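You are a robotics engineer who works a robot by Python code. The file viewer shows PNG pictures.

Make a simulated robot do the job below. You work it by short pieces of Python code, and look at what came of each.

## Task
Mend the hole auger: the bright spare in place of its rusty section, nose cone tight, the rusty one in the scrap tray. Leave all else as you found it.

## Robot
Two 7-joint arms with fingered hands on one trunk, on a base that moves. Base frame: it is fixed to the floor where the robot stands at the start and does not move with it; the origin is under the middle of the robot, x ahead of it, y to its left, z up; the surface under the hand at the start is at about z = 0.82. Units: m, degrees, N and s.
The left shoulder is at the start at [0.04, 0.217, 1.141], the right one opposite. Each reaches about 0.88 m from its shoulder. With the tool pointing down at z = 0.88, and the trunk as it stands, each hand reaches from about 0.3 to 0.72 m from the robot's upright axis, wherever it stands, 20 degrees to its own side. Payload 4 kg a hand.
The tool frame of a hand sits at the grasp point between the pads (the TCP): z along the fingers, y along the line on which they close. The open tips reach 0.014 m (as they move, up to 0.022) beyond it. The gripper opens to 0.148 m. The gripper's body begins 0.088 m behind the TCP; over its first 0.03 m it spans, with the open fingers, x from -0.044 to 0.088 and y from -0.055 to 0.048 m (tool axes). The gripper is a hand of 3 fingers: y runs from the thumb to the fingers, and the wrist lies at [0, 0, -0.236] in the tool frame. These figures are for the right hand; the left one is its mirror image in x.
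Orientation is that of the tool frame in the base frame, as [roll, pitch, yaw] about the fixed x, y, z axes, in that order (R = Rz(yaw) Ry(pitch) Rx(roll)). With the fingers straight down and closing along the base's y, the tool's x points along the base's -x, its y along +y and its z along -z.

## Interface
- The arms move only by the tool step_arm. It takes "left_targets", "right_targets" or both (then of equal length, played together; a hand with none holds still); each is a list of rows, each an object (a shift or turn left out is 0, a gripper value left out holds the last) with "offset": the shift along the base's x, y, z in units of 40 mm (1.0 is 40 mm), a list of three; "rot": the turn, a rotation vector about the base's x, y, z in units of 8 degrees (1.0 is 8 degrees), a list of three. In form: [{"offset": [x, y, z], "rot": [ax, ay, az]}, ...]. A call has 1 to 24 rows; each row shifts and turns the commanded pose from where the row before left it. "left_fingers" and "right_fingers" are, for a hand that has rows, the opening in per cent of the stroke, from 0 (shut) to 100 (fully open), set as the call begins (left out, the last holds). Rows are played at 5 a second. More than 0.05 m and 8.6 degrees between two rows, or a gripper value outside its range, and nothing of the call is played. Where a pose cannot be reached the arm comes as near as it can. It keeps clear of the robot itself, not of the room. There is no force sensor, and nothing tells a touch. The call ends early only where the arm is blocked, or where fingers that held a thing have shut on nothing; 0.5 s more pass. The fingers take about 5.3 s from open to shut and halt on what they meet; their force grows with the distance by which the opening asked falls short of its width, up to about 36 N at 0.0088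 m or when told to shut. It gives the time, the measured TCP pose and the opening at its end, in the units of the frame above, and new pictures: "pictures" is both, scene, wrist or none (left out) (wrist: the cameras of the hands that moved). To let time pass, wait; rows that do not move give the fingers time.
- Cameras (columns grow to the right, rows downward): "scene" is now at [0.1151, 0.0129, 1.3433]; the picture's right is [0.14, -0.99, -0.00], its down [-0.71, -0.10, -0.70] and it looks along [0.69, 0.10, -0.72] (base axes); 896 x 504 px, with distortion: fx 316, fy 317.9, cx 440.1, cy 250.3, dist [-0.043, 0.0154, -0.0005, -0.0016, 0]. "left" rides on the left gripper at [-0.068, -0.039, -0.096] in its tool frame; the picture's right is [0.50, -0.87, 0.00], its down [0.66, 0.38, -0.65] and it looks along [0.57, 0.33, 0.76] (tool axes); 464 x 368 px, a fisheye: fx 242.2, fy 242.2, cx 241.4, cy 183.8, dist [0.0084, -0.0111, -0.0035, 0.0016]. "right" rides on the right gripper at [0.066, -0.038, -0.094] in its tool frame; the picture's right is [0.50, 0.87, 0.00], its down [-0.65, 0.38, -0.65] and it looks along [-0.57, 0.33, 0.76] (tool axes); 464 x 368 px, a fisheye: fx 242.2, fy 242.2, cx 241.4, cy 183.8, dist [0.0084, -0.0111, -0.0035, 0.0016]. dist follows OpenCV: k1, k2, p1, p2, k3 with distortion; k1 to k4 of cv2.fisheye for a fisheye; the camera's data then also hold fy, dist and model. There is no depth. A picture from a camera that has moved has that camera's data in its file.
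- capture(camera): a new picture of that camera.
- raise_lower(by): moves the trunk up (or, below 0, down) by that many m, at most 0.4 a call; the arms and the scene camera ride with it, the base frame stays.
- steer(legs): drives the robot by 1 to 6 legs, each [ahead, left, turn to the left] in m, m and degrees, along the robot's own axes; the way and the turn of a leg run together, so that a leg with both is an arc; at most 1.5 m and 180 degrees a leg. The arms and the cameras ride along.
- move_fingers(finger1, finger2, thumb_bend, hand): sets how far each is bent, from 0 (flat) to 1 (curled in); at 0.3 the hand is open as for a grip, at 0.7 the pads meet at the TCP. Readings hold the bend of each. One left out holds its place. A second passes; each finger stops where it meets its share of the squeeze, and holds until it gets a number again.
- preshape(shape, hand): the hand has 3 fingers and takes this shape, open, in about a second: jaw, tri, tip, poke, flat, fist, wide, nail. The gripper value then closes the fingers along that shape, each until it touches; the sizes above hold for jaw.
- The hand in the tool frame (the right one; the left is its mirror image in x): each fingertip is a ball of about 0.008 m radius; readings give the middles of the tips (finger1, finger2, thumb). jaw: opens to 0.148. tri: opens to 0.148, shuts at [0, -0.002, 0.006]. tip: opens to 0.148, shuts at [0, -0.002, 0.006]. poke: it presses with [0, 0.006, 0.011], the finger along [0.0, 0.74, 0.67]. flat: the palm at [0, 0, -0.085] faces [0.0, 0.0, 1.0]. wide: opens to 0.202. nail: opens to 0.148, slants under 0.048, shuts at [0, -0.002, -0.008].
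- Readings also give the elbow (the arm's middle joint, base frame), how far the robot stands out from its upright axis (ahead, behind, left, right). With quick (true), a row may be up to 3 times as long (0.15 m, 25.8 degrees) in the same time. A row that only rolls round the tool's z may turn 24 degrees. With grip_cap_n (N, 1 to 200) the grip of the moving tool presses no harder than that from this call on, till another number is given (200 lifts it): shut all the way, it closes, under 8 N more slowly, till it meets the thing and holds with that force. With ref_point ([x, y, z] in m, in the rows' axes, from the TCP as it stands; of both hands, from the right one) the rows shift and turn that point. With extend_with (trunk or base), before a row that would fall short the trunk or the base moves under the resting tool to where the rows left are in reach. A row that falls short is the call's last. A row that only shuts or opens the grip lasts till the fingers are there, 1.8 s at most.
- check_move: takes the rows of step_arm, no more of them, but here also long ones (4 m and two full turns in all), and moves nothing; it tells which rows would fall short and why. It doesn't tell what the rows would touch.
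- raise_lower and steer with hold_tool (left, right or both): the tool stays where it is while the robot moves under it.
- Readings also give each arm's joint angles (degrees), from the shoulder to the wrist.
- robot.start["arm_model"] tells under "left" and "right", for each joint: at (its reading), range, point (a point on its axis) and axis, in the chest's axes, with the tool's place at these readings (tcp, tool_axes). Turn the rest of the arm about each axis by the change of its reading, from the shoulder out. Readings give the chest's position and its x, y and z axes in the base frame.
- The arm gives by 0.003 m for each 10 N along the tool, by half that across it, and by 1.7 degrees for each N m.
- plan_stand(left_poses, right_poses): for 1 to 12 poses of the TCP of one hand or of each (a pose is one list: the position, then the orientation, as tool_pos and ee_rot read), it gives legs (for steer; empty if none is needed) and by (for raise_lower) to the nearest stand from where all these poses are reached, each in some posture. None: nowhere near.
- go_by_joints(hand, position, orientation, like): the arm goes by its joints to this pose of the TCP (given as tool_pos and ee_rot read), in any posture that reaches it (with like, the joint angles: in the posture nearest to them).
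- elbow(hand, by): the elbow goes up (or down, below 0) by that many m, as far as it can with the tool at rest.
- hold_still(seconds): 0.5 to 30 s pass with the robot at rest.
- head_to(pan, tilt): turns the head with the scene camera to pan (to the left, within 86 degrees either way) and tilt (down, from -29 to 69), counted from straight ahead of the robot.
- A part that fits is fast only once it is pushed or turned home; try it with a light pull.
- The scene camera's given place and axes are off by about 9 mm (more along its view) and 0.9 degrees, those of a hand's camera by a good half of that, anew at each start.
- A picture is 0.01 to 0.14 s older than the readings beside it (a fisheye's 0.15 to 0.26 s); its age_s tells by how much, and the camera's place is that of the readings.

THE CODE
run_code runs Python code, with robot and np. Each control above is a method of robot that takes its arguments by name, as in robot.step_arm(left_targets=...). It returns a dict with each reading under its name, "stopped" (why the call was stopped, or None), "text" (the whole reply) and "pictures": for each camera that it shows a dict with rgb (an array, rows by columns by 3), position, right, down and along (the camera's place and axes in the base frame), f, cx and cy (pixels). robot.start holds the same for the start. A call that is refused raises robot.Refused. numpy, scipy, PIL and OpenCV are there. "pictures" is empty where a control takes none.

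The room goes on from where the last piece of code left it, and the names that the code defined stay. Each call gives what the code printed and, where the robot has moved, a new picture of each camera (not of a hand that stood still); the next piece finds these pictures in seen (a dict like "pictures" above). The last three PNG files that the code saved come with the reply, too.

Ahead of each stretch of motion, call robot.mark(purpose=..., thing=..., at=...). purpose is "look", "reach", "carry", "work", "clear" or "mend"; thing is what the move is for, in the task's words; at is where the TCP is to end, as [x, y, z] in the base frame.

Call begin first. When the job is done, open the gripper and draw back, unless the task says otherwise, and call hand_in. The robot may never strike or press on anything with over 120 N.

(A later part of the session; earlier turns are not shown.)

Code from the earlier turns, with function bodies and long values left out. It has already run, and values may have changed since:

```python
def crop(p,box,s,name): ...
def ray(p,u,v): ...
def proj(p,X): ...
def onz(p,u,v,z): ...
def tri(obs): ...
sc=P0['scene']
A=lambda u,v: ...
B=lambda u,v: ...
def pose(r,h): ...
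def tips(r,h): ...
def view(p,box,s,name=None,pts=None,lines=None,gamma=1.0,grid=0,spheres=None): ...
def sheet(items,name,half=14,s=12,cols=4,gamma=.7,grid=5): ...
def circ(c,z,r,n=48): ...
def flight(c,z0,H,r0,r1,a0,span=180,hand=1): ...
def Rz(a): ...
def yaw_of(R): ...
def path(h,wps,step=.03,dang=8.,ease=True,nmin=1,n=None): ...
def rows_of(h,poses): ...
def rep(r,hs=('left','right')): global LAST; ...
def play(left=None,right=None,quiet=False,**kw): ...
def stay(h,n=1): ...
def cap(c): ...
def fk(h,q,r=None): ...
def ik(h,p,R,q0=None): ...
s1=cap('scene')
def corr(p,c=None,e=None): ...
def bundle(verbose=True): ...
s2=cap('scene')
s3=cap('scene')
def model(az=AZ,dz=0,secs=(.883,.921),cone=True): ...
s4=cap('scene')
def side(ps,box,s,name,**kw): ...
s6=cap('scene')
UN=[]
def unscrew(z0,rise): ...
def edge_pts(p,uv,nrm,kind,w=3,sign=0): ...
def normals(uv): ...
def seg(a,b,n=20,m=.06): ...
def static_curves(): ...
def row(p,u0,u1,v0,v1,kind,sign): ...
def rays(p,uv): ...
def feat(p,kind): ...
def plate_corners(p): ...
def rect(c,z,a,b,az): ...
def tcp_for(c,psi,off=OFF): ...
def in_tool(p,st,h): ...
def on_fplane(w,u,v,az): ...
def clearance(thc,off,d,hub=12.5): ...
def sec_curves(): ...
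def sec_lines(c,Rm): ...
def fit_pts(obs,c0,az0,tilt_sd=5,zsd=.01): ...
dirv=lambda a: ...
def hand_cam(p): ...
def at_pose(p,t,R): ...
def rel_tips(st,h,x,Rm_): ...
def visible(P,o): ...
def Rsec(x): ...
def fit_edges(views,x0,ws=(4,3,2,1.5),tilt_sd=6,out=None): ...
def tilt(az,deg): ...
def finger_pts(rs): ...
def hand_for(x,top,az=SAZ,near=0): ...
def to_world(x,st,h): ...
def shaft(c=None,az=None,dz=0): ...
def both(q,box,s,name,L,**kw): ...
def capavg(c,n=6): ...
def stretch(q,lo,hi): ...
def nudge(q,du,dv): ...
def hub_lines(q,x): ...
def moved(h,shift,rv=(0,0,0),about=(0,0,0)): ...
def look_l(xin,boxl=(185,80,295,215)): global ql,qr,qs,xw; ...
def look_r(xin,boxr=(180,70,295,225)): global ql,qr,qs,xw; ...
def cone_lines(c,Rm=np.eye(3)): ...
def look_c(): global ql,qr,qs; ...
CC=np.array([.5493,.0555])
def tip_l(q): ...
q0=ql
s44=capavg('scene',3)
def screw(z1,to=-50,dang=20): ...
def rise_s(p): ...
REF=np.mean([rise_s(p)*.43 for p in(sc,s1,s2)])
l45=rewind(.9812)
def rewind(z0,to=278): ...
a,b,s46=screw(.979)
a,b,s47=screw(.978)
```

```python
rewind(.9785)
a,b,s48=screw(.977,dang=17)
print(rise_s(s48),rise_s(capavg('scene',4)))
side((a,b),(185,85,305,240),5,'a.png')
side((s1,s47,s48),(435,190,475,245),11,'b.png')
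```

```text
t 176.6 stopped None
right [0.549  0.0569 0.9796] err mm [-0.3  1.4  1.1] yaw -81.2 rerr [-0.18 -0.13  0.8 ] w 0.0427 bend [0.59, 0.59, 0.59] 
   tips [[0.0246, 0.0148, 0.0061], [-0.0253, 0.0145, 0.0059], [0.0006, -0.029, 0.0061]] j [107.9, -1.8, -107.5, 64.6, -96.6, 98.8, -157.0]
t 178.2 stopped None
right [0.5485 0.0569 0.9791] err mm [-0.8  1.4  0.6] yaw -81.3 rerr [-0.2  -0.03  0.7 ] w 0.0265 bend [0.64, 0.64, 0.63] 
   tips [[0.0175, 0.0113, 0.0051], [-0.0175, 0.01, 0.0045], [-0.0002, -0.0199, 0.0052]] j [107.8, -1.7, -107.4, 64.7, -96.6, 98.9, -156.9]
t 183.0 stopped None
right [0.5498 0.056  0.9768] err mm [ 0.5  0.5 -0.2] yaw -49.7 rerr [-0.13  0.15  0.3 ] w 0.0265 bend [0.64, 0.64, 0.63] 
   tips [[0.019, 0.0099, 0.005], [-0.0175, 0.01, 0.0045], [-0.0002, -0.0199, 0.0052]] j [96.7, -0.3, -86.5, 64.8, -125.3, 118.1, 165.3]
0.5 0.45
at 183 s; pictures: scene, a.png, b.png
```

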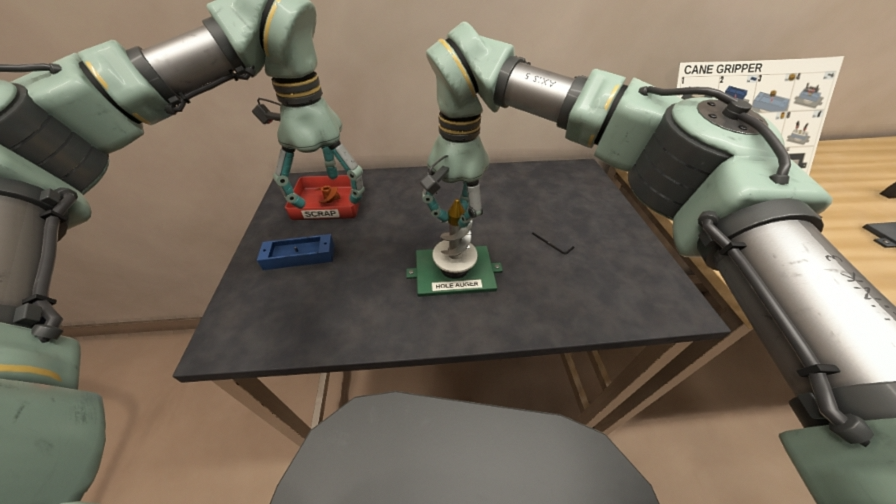

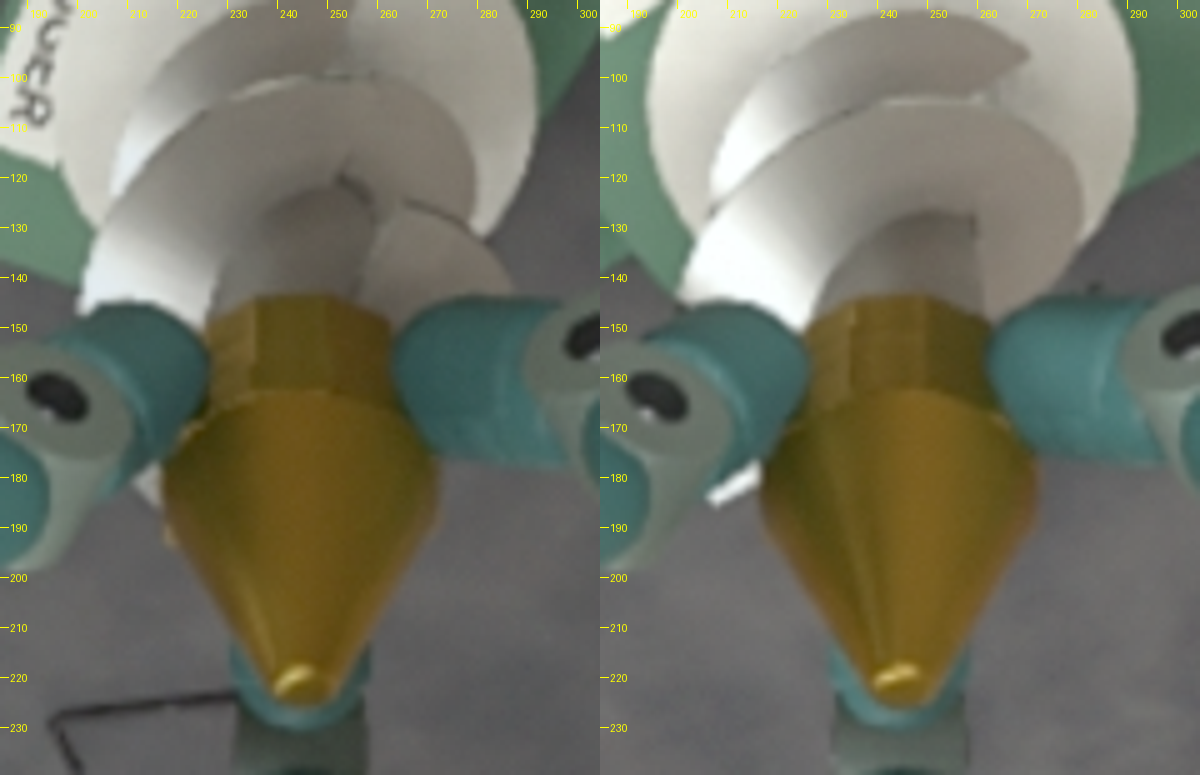

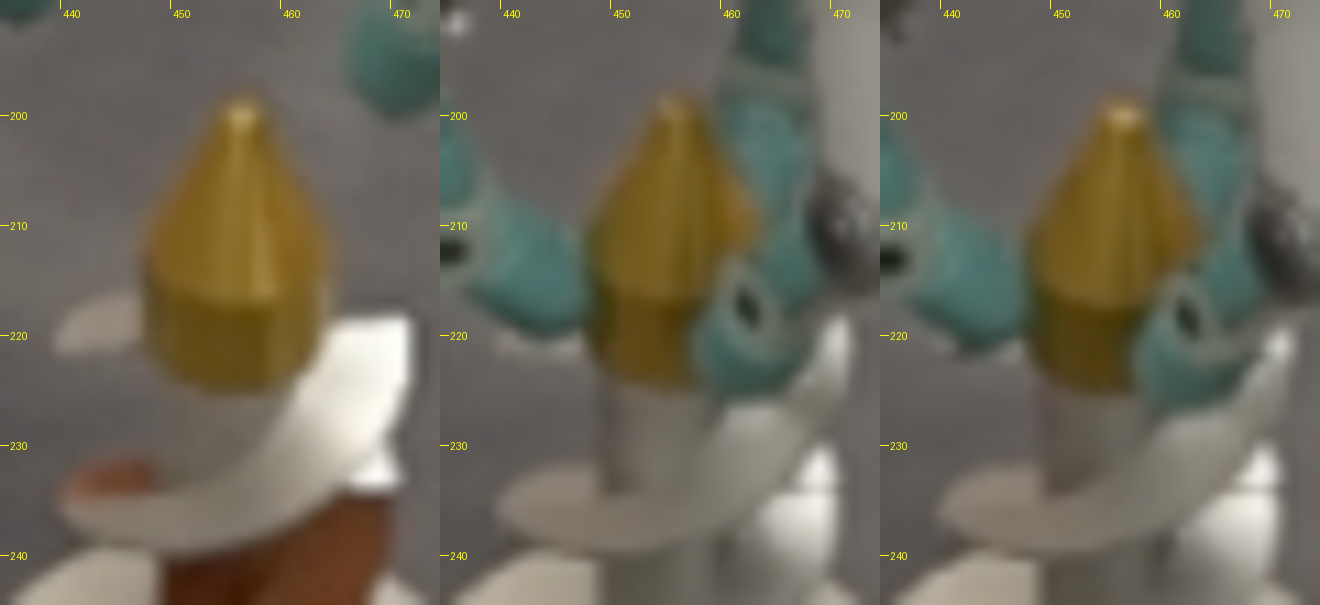

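```python
rewind(.9778)
a,b,s49=screw(.977,to=173,dang=13)
side((a,b),(185,85,305,240),5,'a.png')
```

```text
t 187.8 stopped None
right [0.5497 0.0541 0.9794] err mm [ 0.4 -1.4  1.6] yaw -81.3 rerr [-0.37 -0.26  0.7 ] w 0.0437 bend [0.58, 0.59, 0.58] 
   tips [[0.0262, 0.0151, 0.0054], [-0.0255, 0.0155, 0.0054], [0.0004, -0.0302, 0.0055]] j [108.1, -1.7, -107.7, 65.0, -96.3, 98.4, -156.6]
t 189.3 stopped None
right [0.5504 0.0554 0.979 ] err mm [ 1.1 -0.1  1.2] yaw -81.3 rerr [-0.38 -0.16  0.7 ] w 0.0269 bend [0.64, 0.64, 0.63] 
   tips [[0.0185, 0.011, 0.0055], [-0.0173, 0.0096, 0.005], [0.0, -0.0202, 0.0047]] j [108.1, -1.8, -107.8, 64.9, -96.3, 98.4, -156.6]
t 191.7 stopped None
right [0.5497 0.0572 0.9778] err mm [0.4 1.7 0.8] yaw 173.6 rerr [-0.1   0.01  0.6 ] w 0.0271 bend [0.64, 0.64, 0.63] 
   tips [[0.0166, 0.0111, 0.0049], [-0.0169, 0.0112, 0.0048], [0.0, -0.0202, 0.0047]] j [105.6, -1.2, -103.5, 64.5, -101.7, 102.1, -52.4]
at 192 s; pictures: scene, right, a.png
```

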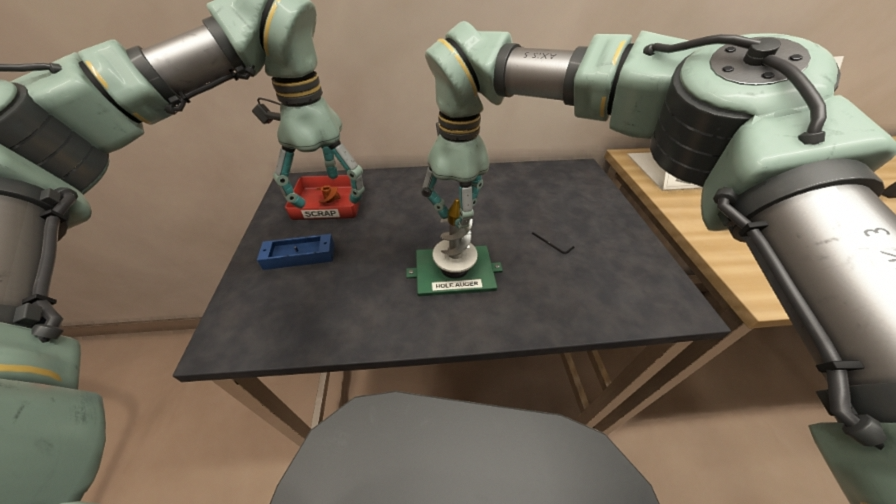

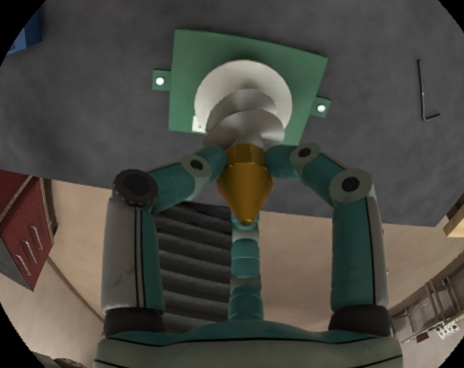

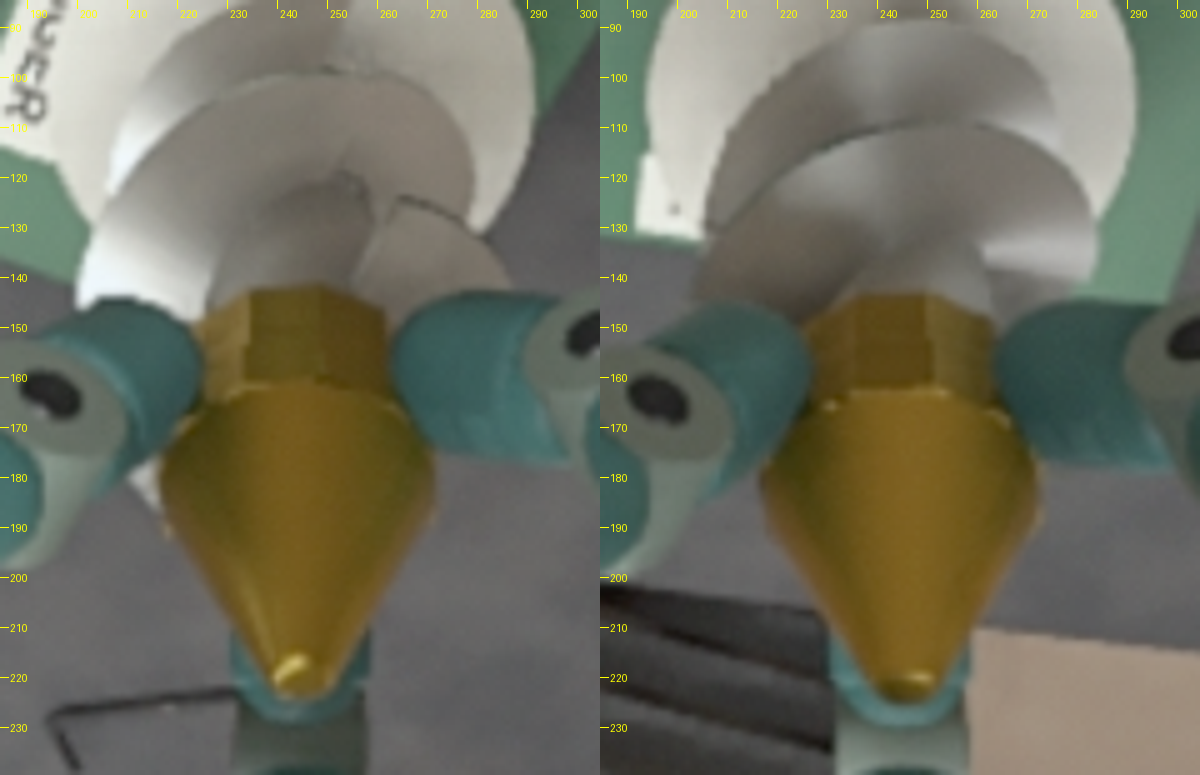

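```python
robot.mark(purpose='work',thing='nose cone',at=[float(CC[0]),float(CC[1]),.9768])
play(right=path('right',[(np.r_[CC,.9768],105)],dang=12,ease=False))
c=cap('right')
side((b,c),(185,85,305,240),5,'a.png')
```

```text
t 193.5 stopped None
right [0.5502 0.0574 0.9774] err mm [0.9 1.9 0.6] yaw 105.7 rerr [-0.12  0.07  0.7 ] w 0.0274 bend [0.64, 0.64, 0.63] 
   tips [[0.0181, 0.01, 0.0046], [-0.0159, 0.0108, 0.0049], [0.0002, -0.0193, 0.0044]] j [104.3, -0.8, -100.9, 64.8, -105.2, 104.2, 15.1]
at 194 s; pictures: scene, right, a.png
```

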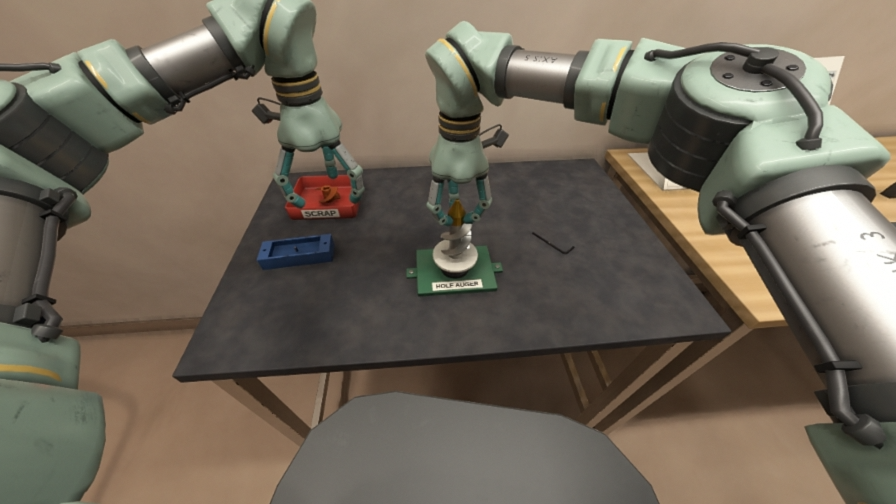

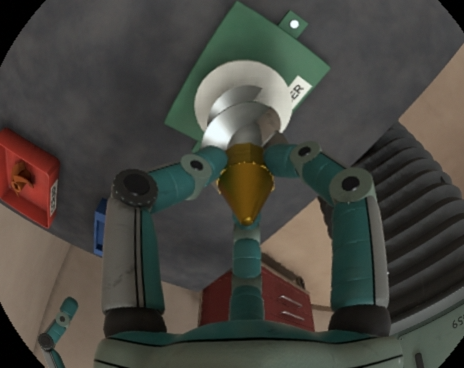

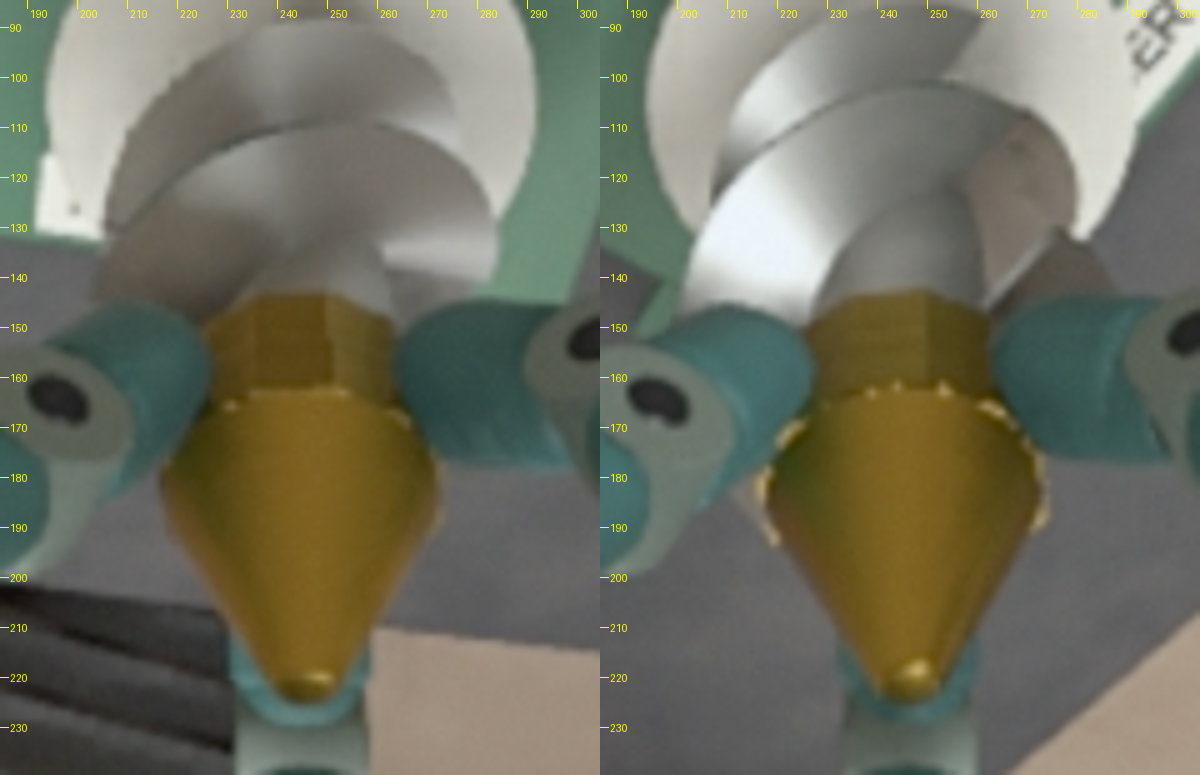

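```python
play(right=path('right',[(np.r_[CC,.9766],37)],dang=12,ease=False))
d=cap('right')
side((c,d),(185,85,305,240),5,'a.png')
```

```text
t 195.3 stopped None
right [0.5497 0.0554 0.976 ] err mm [ 0.4 -0.1 -0.6] yaw 37.9 rerr [0.04 0.28 0.9 ] w 0.0268 bend [0.65, 0.65, 0.63] 
   tips [[0.019, 0.0042, 0.003], [-0.0122, 0.0182, 0.0044], [-0.0001, -0.0184, 0.0041]] j [101.4, -0.2, -95.3, 65.0, -112.7, 109.2, 81.5]
at 195 s; pictures: scene, right, a.png
```

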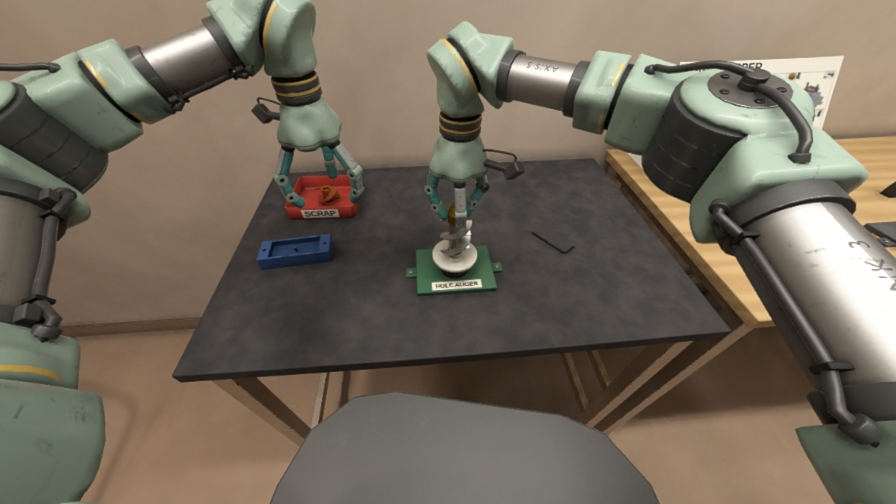

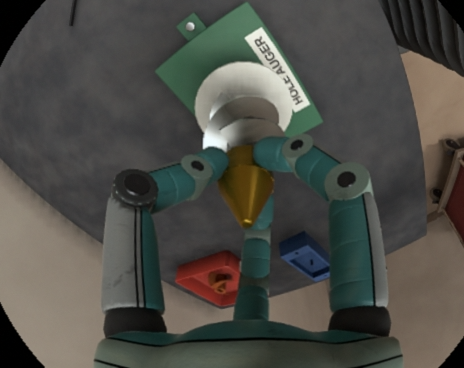

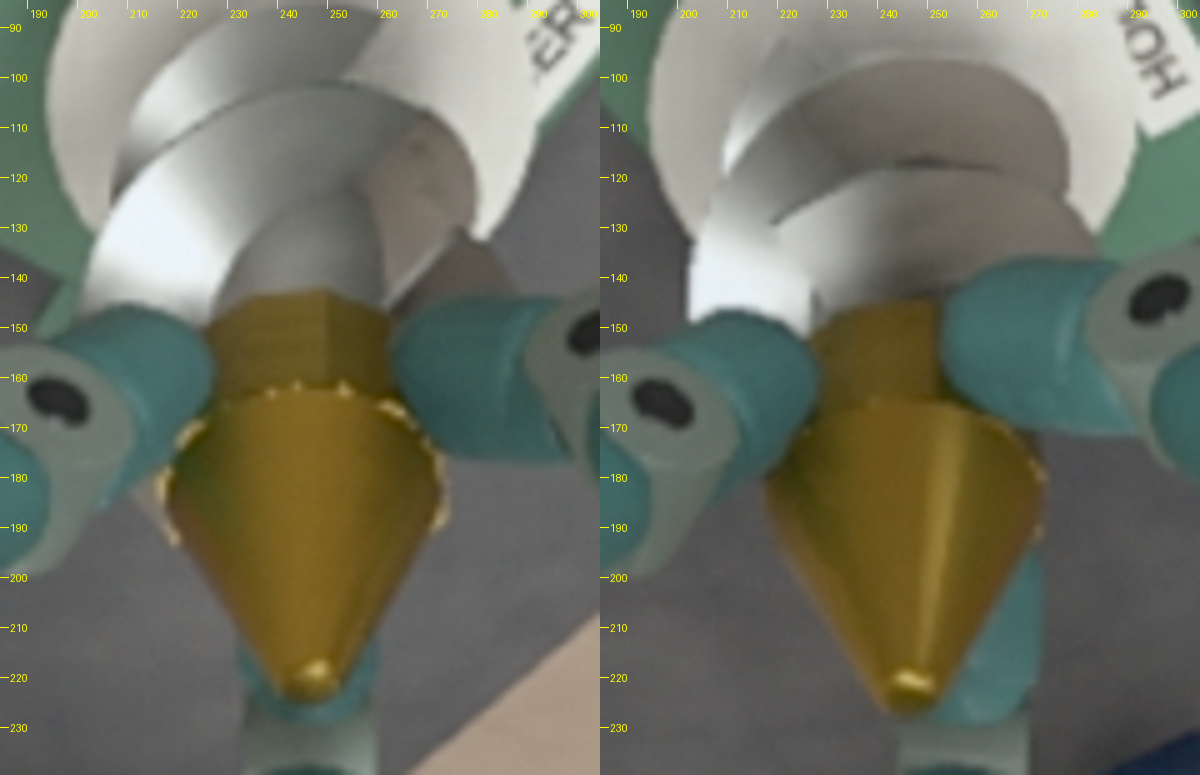

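```python
l=capavg('left',6);s=capavg('scene',6);r=capavg('right',4)
side((l,),(265,240,335,320),12,'a.png')
side((s1,s),(430,190,480,250),13,'b.png')
side((r,),(175,75,315,245),6,'c.png')
```

```text
at 195 s; pictures: a.png, b.png, c.png
```

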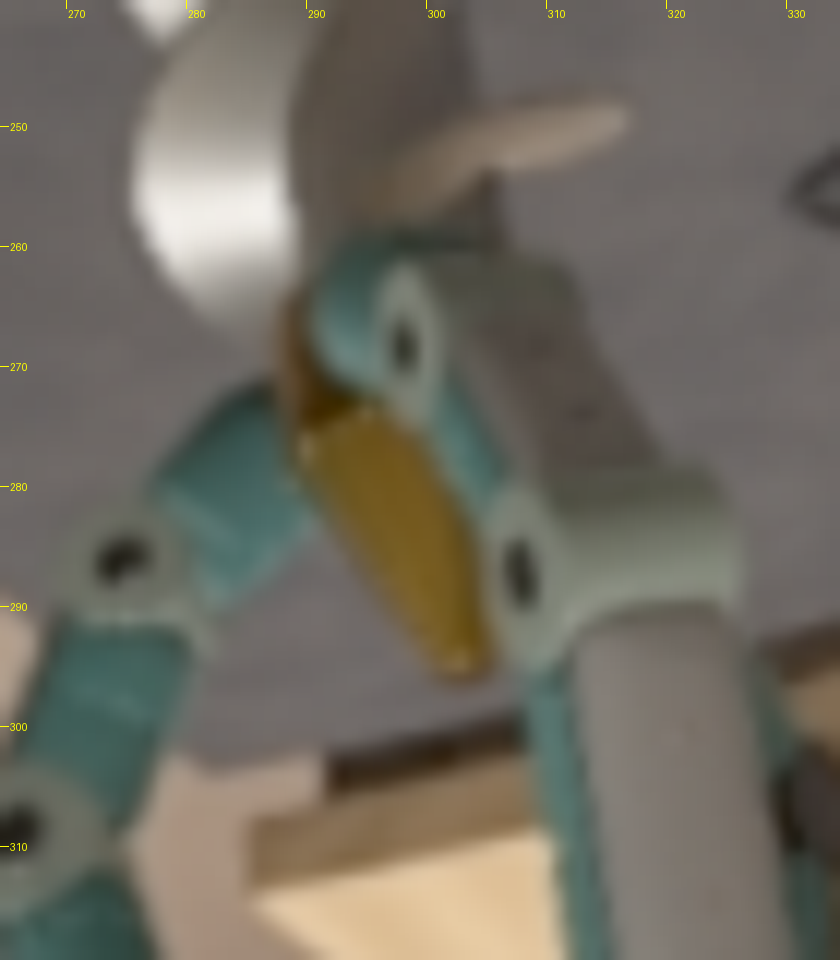

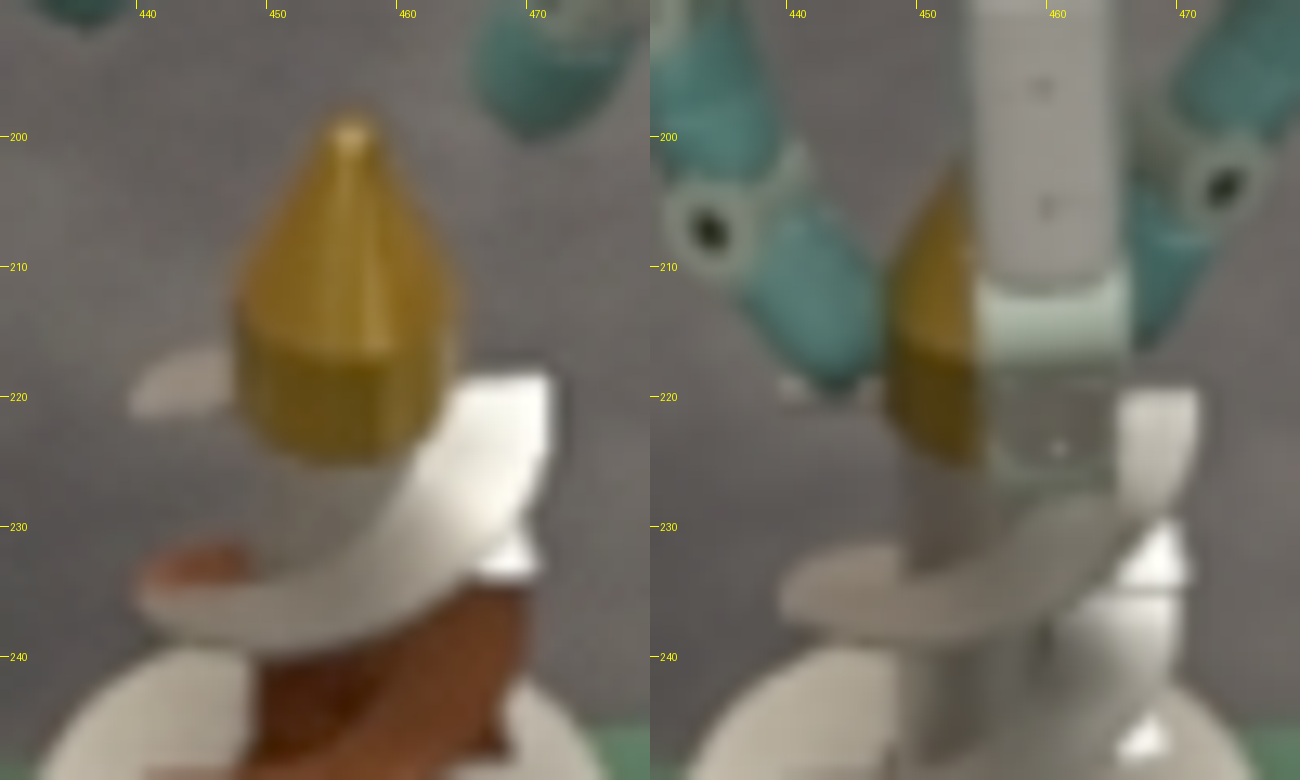

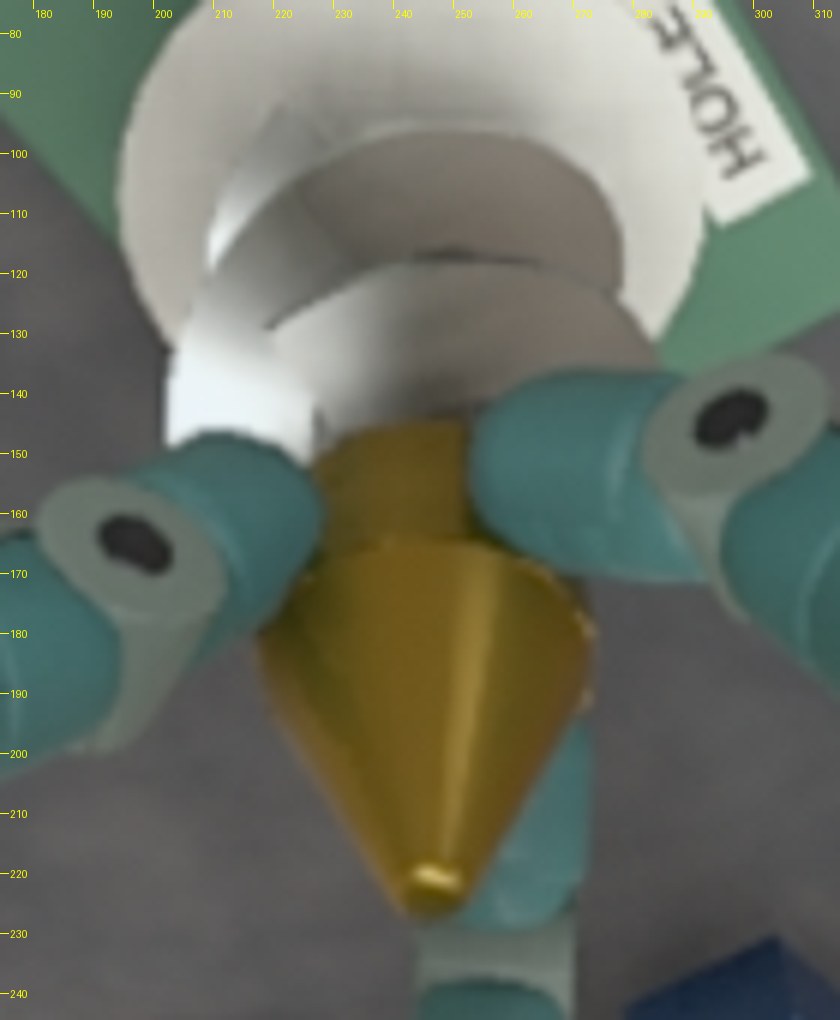

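```python
robot.mark(purpose='work',thing='nose cone',at=[float(CC[0]),float(CC[1]),.9775])
play(right=path('right',[(np.r_[CC,.9775],17)],dang=7,ease=False))
l2=capavg('left',6);s2_=capavg('scene',6);r2=capavg('right',4)
side((l,l2),(270,240,325,310),10,'a.png')
side((s,s2_),(430,190,480,250),12,'b.png')
side((r,r2),(185,85,305,240),5,'c.png')
```

```text
t 196.6 stopped None
right [0.547  0.0551 0.9768] err mm [-2.3 -0.4 -0.7] yaw 18.9 rerr [-0.35  0.1   1.9 ] w 0.0267 bend [0.65, 0.65, 0.63] 
   tips [[0.0161, 0.0113, 0.0051], [-0.0111, 0.0182, 0.0042], [-0.0003, -0.0205, 0.0056]] j [100.9, -0.4, -94.2, 65.2, -114.6, 110.8, 100.5]
at 197 s; pictures: scene, right, a.png, b.png, c.png
```

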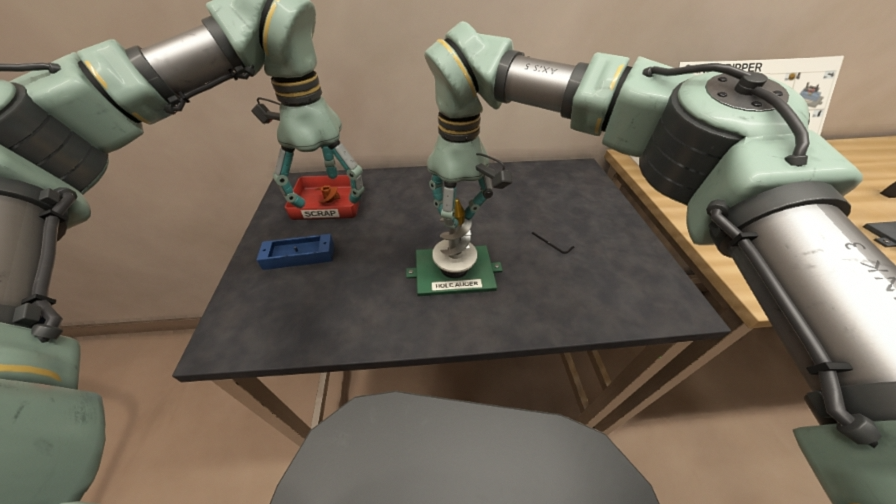

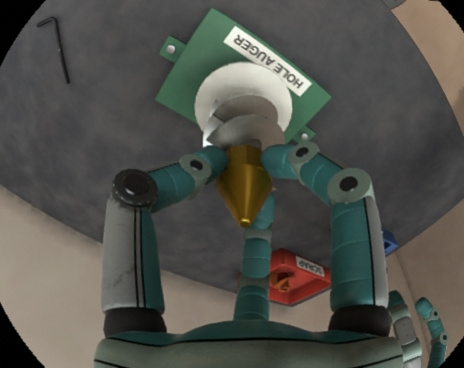

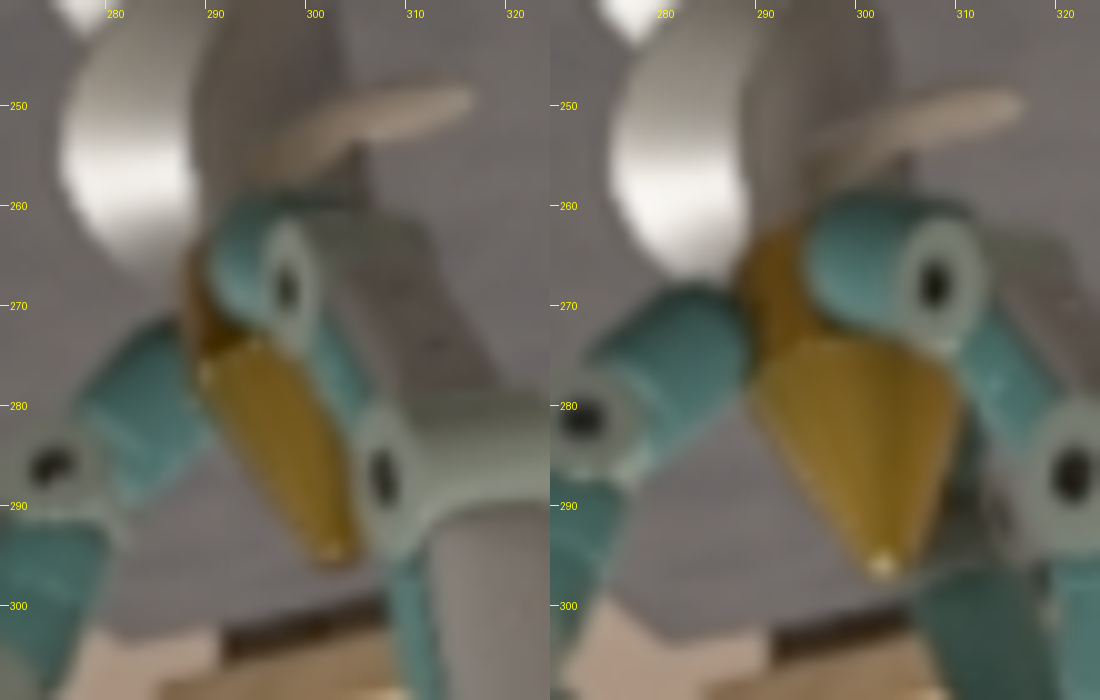

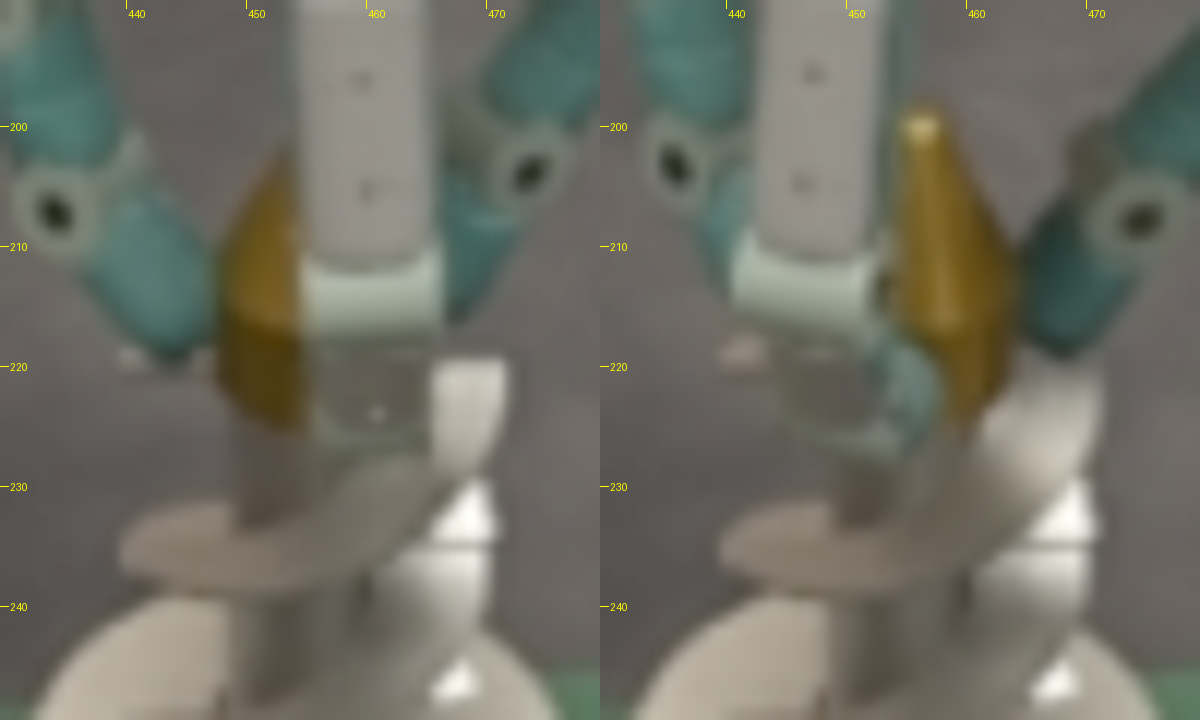

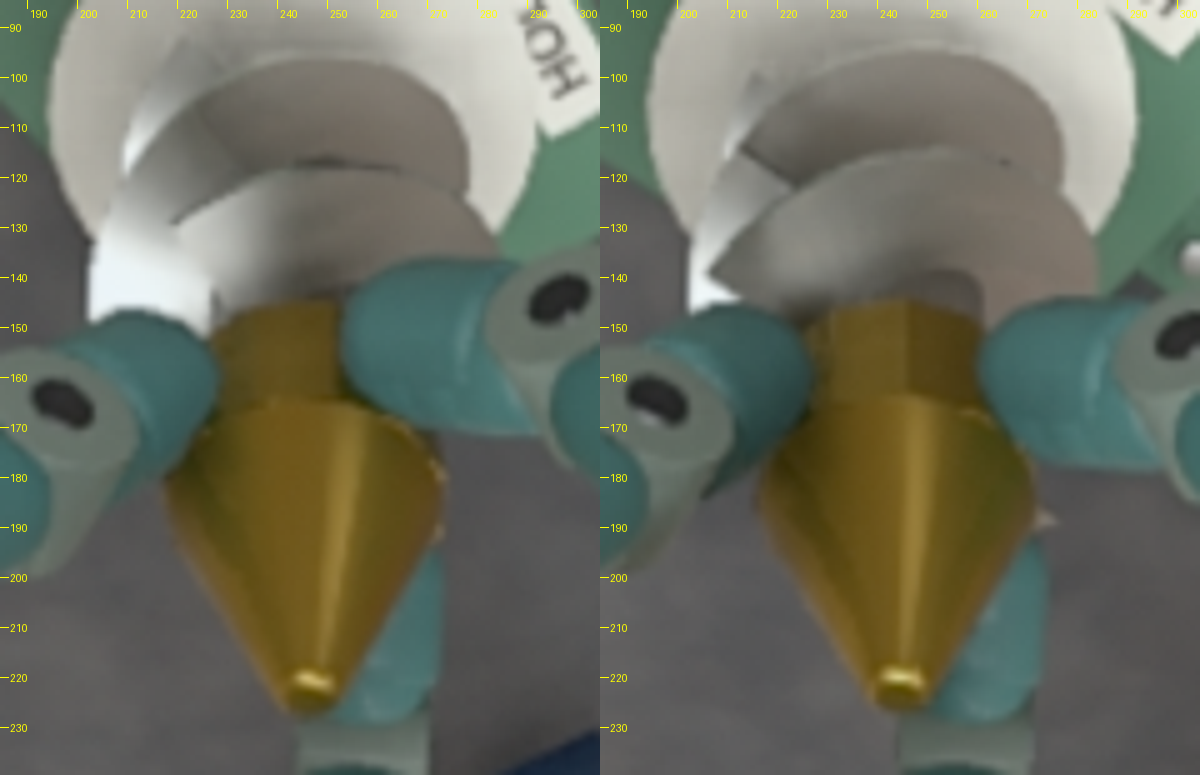

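```python
robot.mark(purpose='clear',thing='nose cone',at=[.45,-.13,1.06])
play(right=stay('right',3),right_fingers=42)
play(right=path('right',[(np.r_[CC,1.055],17),(np.array([.45,-.13,1.06]),0)],step=.028),right_fingers=100)
l3=capavg('left',6);s3_=capavg('scene',6)
print(rise_s(s3_),rise_s(s1))
side((l3,),(245,170,335,310),7,'a.png')
side((s1,s3_),(400,185,510,300),6,'b.png')
side((s3_,),(250,160,380,275),8,'c.png')
```

```text
t 198.8 stopped None
right [0.5494 0.0557 0.9795] err mm [0.1 0.2 2. ] yaw 17.6 rerr [-0.07 -0.13  0.6 ] w 0.0622 bend [0.53, 0.53, 0.53] 
   tips [[0.0337, 0.0204, 0.0057], [-0.0337, 0.0201, 0.006], [0.0, -0.0388, 0.0062]] j [100.9, -0.4, -94.0, 65.0, -114.8, 110.7, 101.6]
t 201.7 stopped None
right [ 0.4499 -0.13    1.0613] err mm [-0.1  0.   1.3] yaw 0.4 rerr [ 0.2 -0.1  0.4] w 0.1463 bend [0.3, 0.3, 0.31] 
   tips [[0.0709, 0.0406, 0.0068], [-0.0713, 0.0414, 0.0057], [0.0002, -0.0829, 0.0058]] j [109.0, 32.7, -86.6, 105.8, -112.9, 121.7, 122.6]
-0.62 0.15
at 202 s; pictures: scene, right, a.png, b.png, c.png
```

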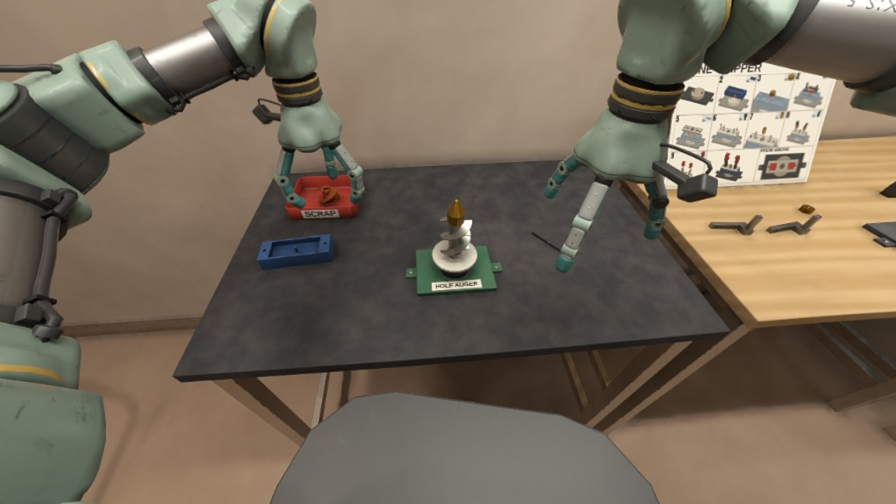

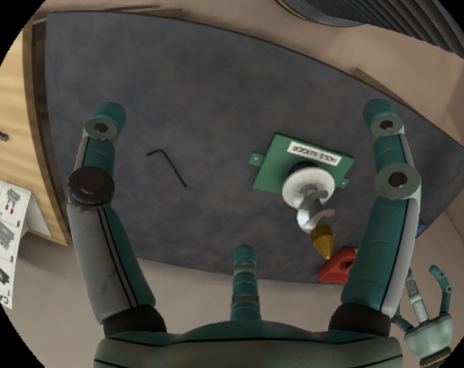

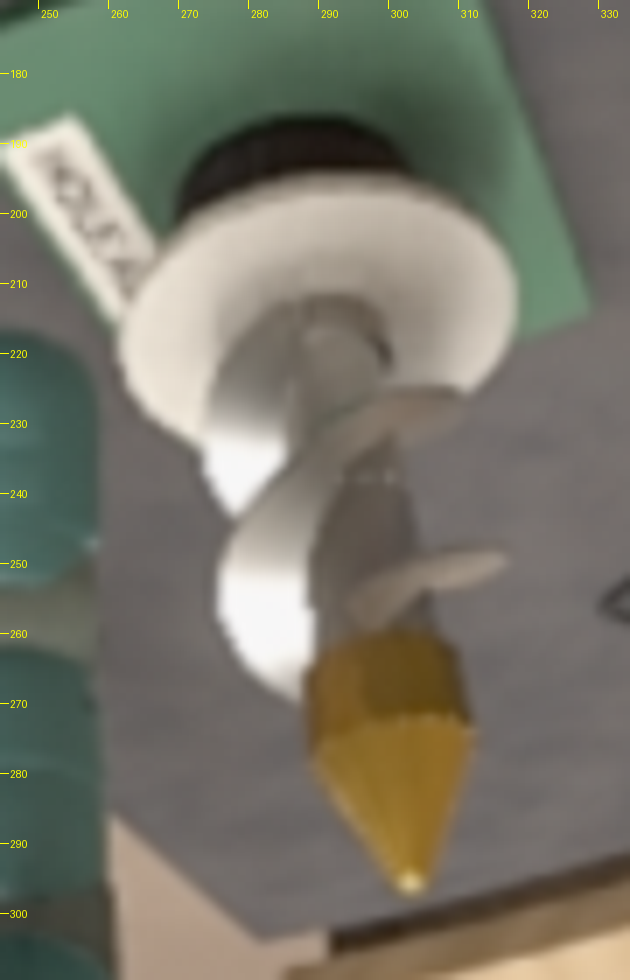

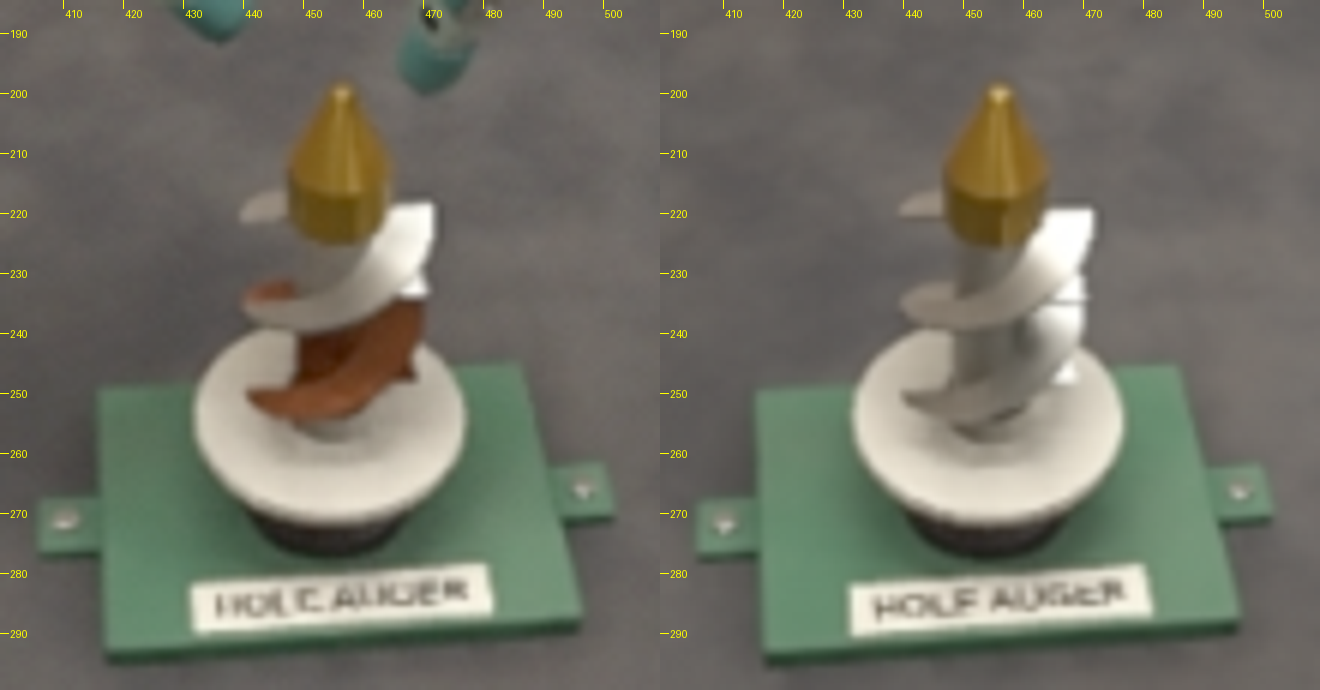

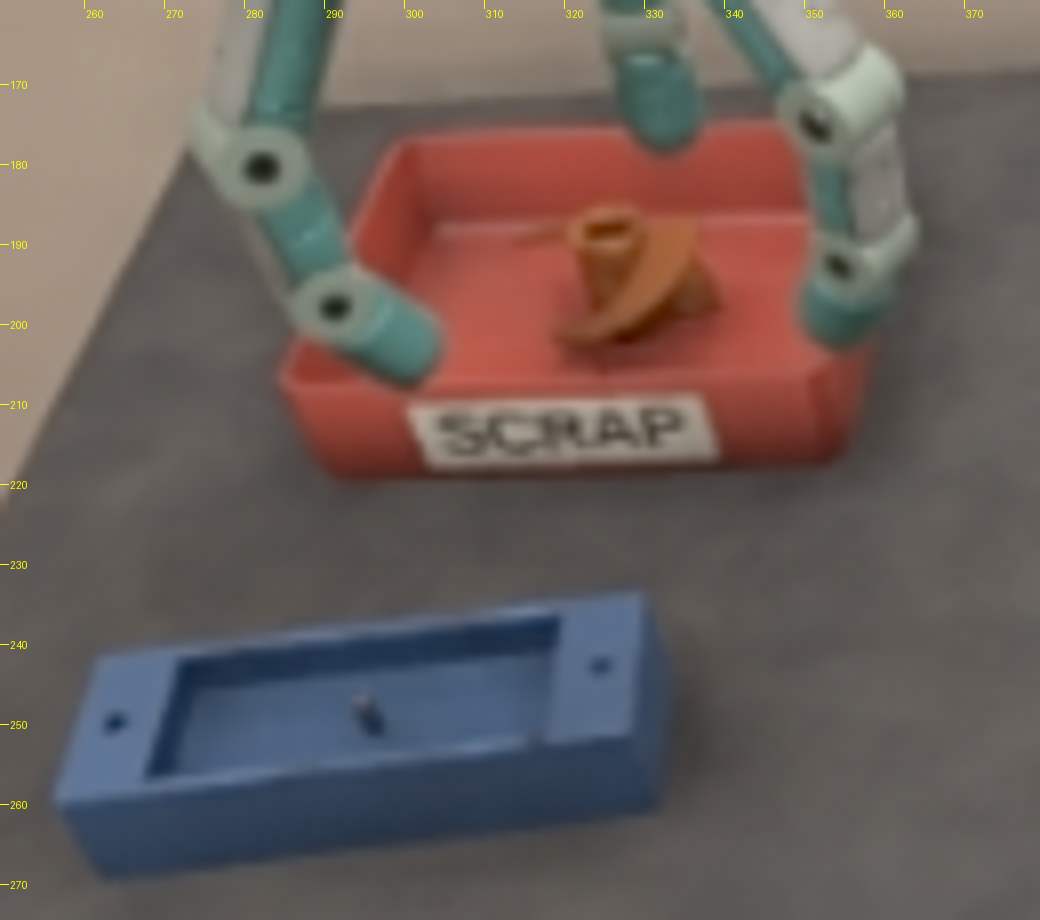

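```python
from PIL import Image
A=robot.start['pictures']['scene']['rgb'];B=cap('scene')['rgb']
Image.fromarray(np.vstack([np.asarray(A),np.asarray(B)]).astype(np.uint8)).save('a.png')
```

```text
at 202 s; pictures: a.png
```

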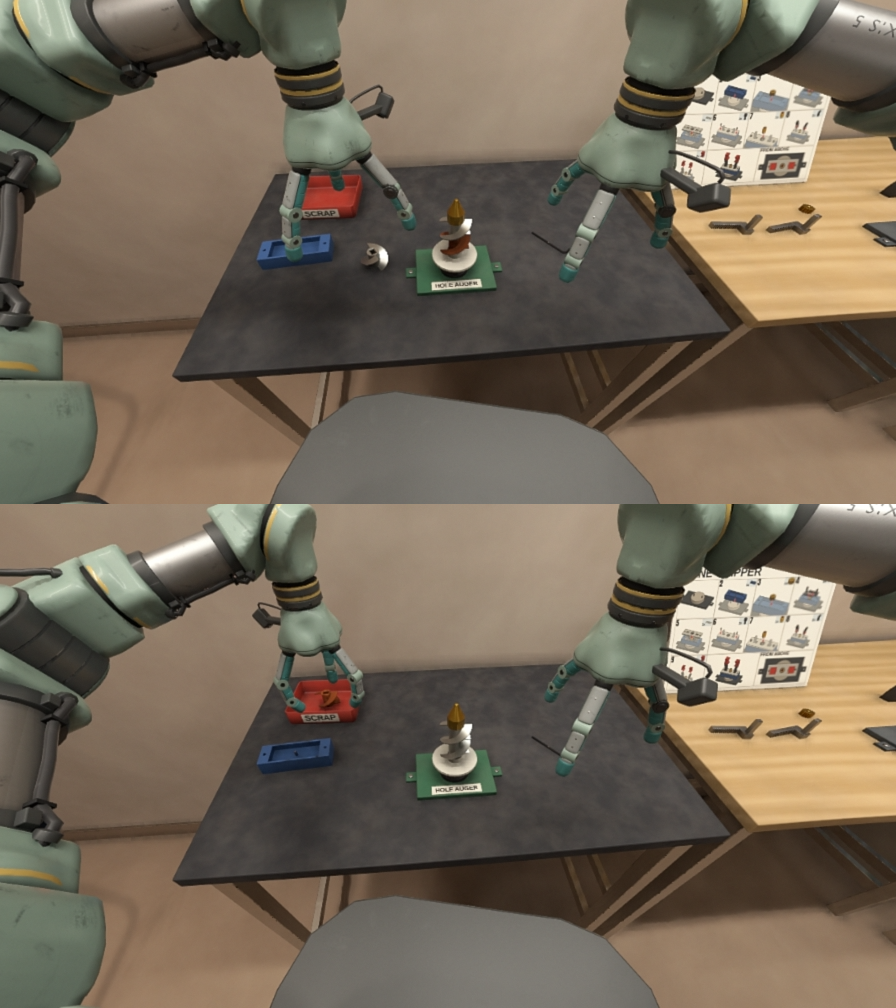

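Request:
hand_in()

```text
Handed in.
```

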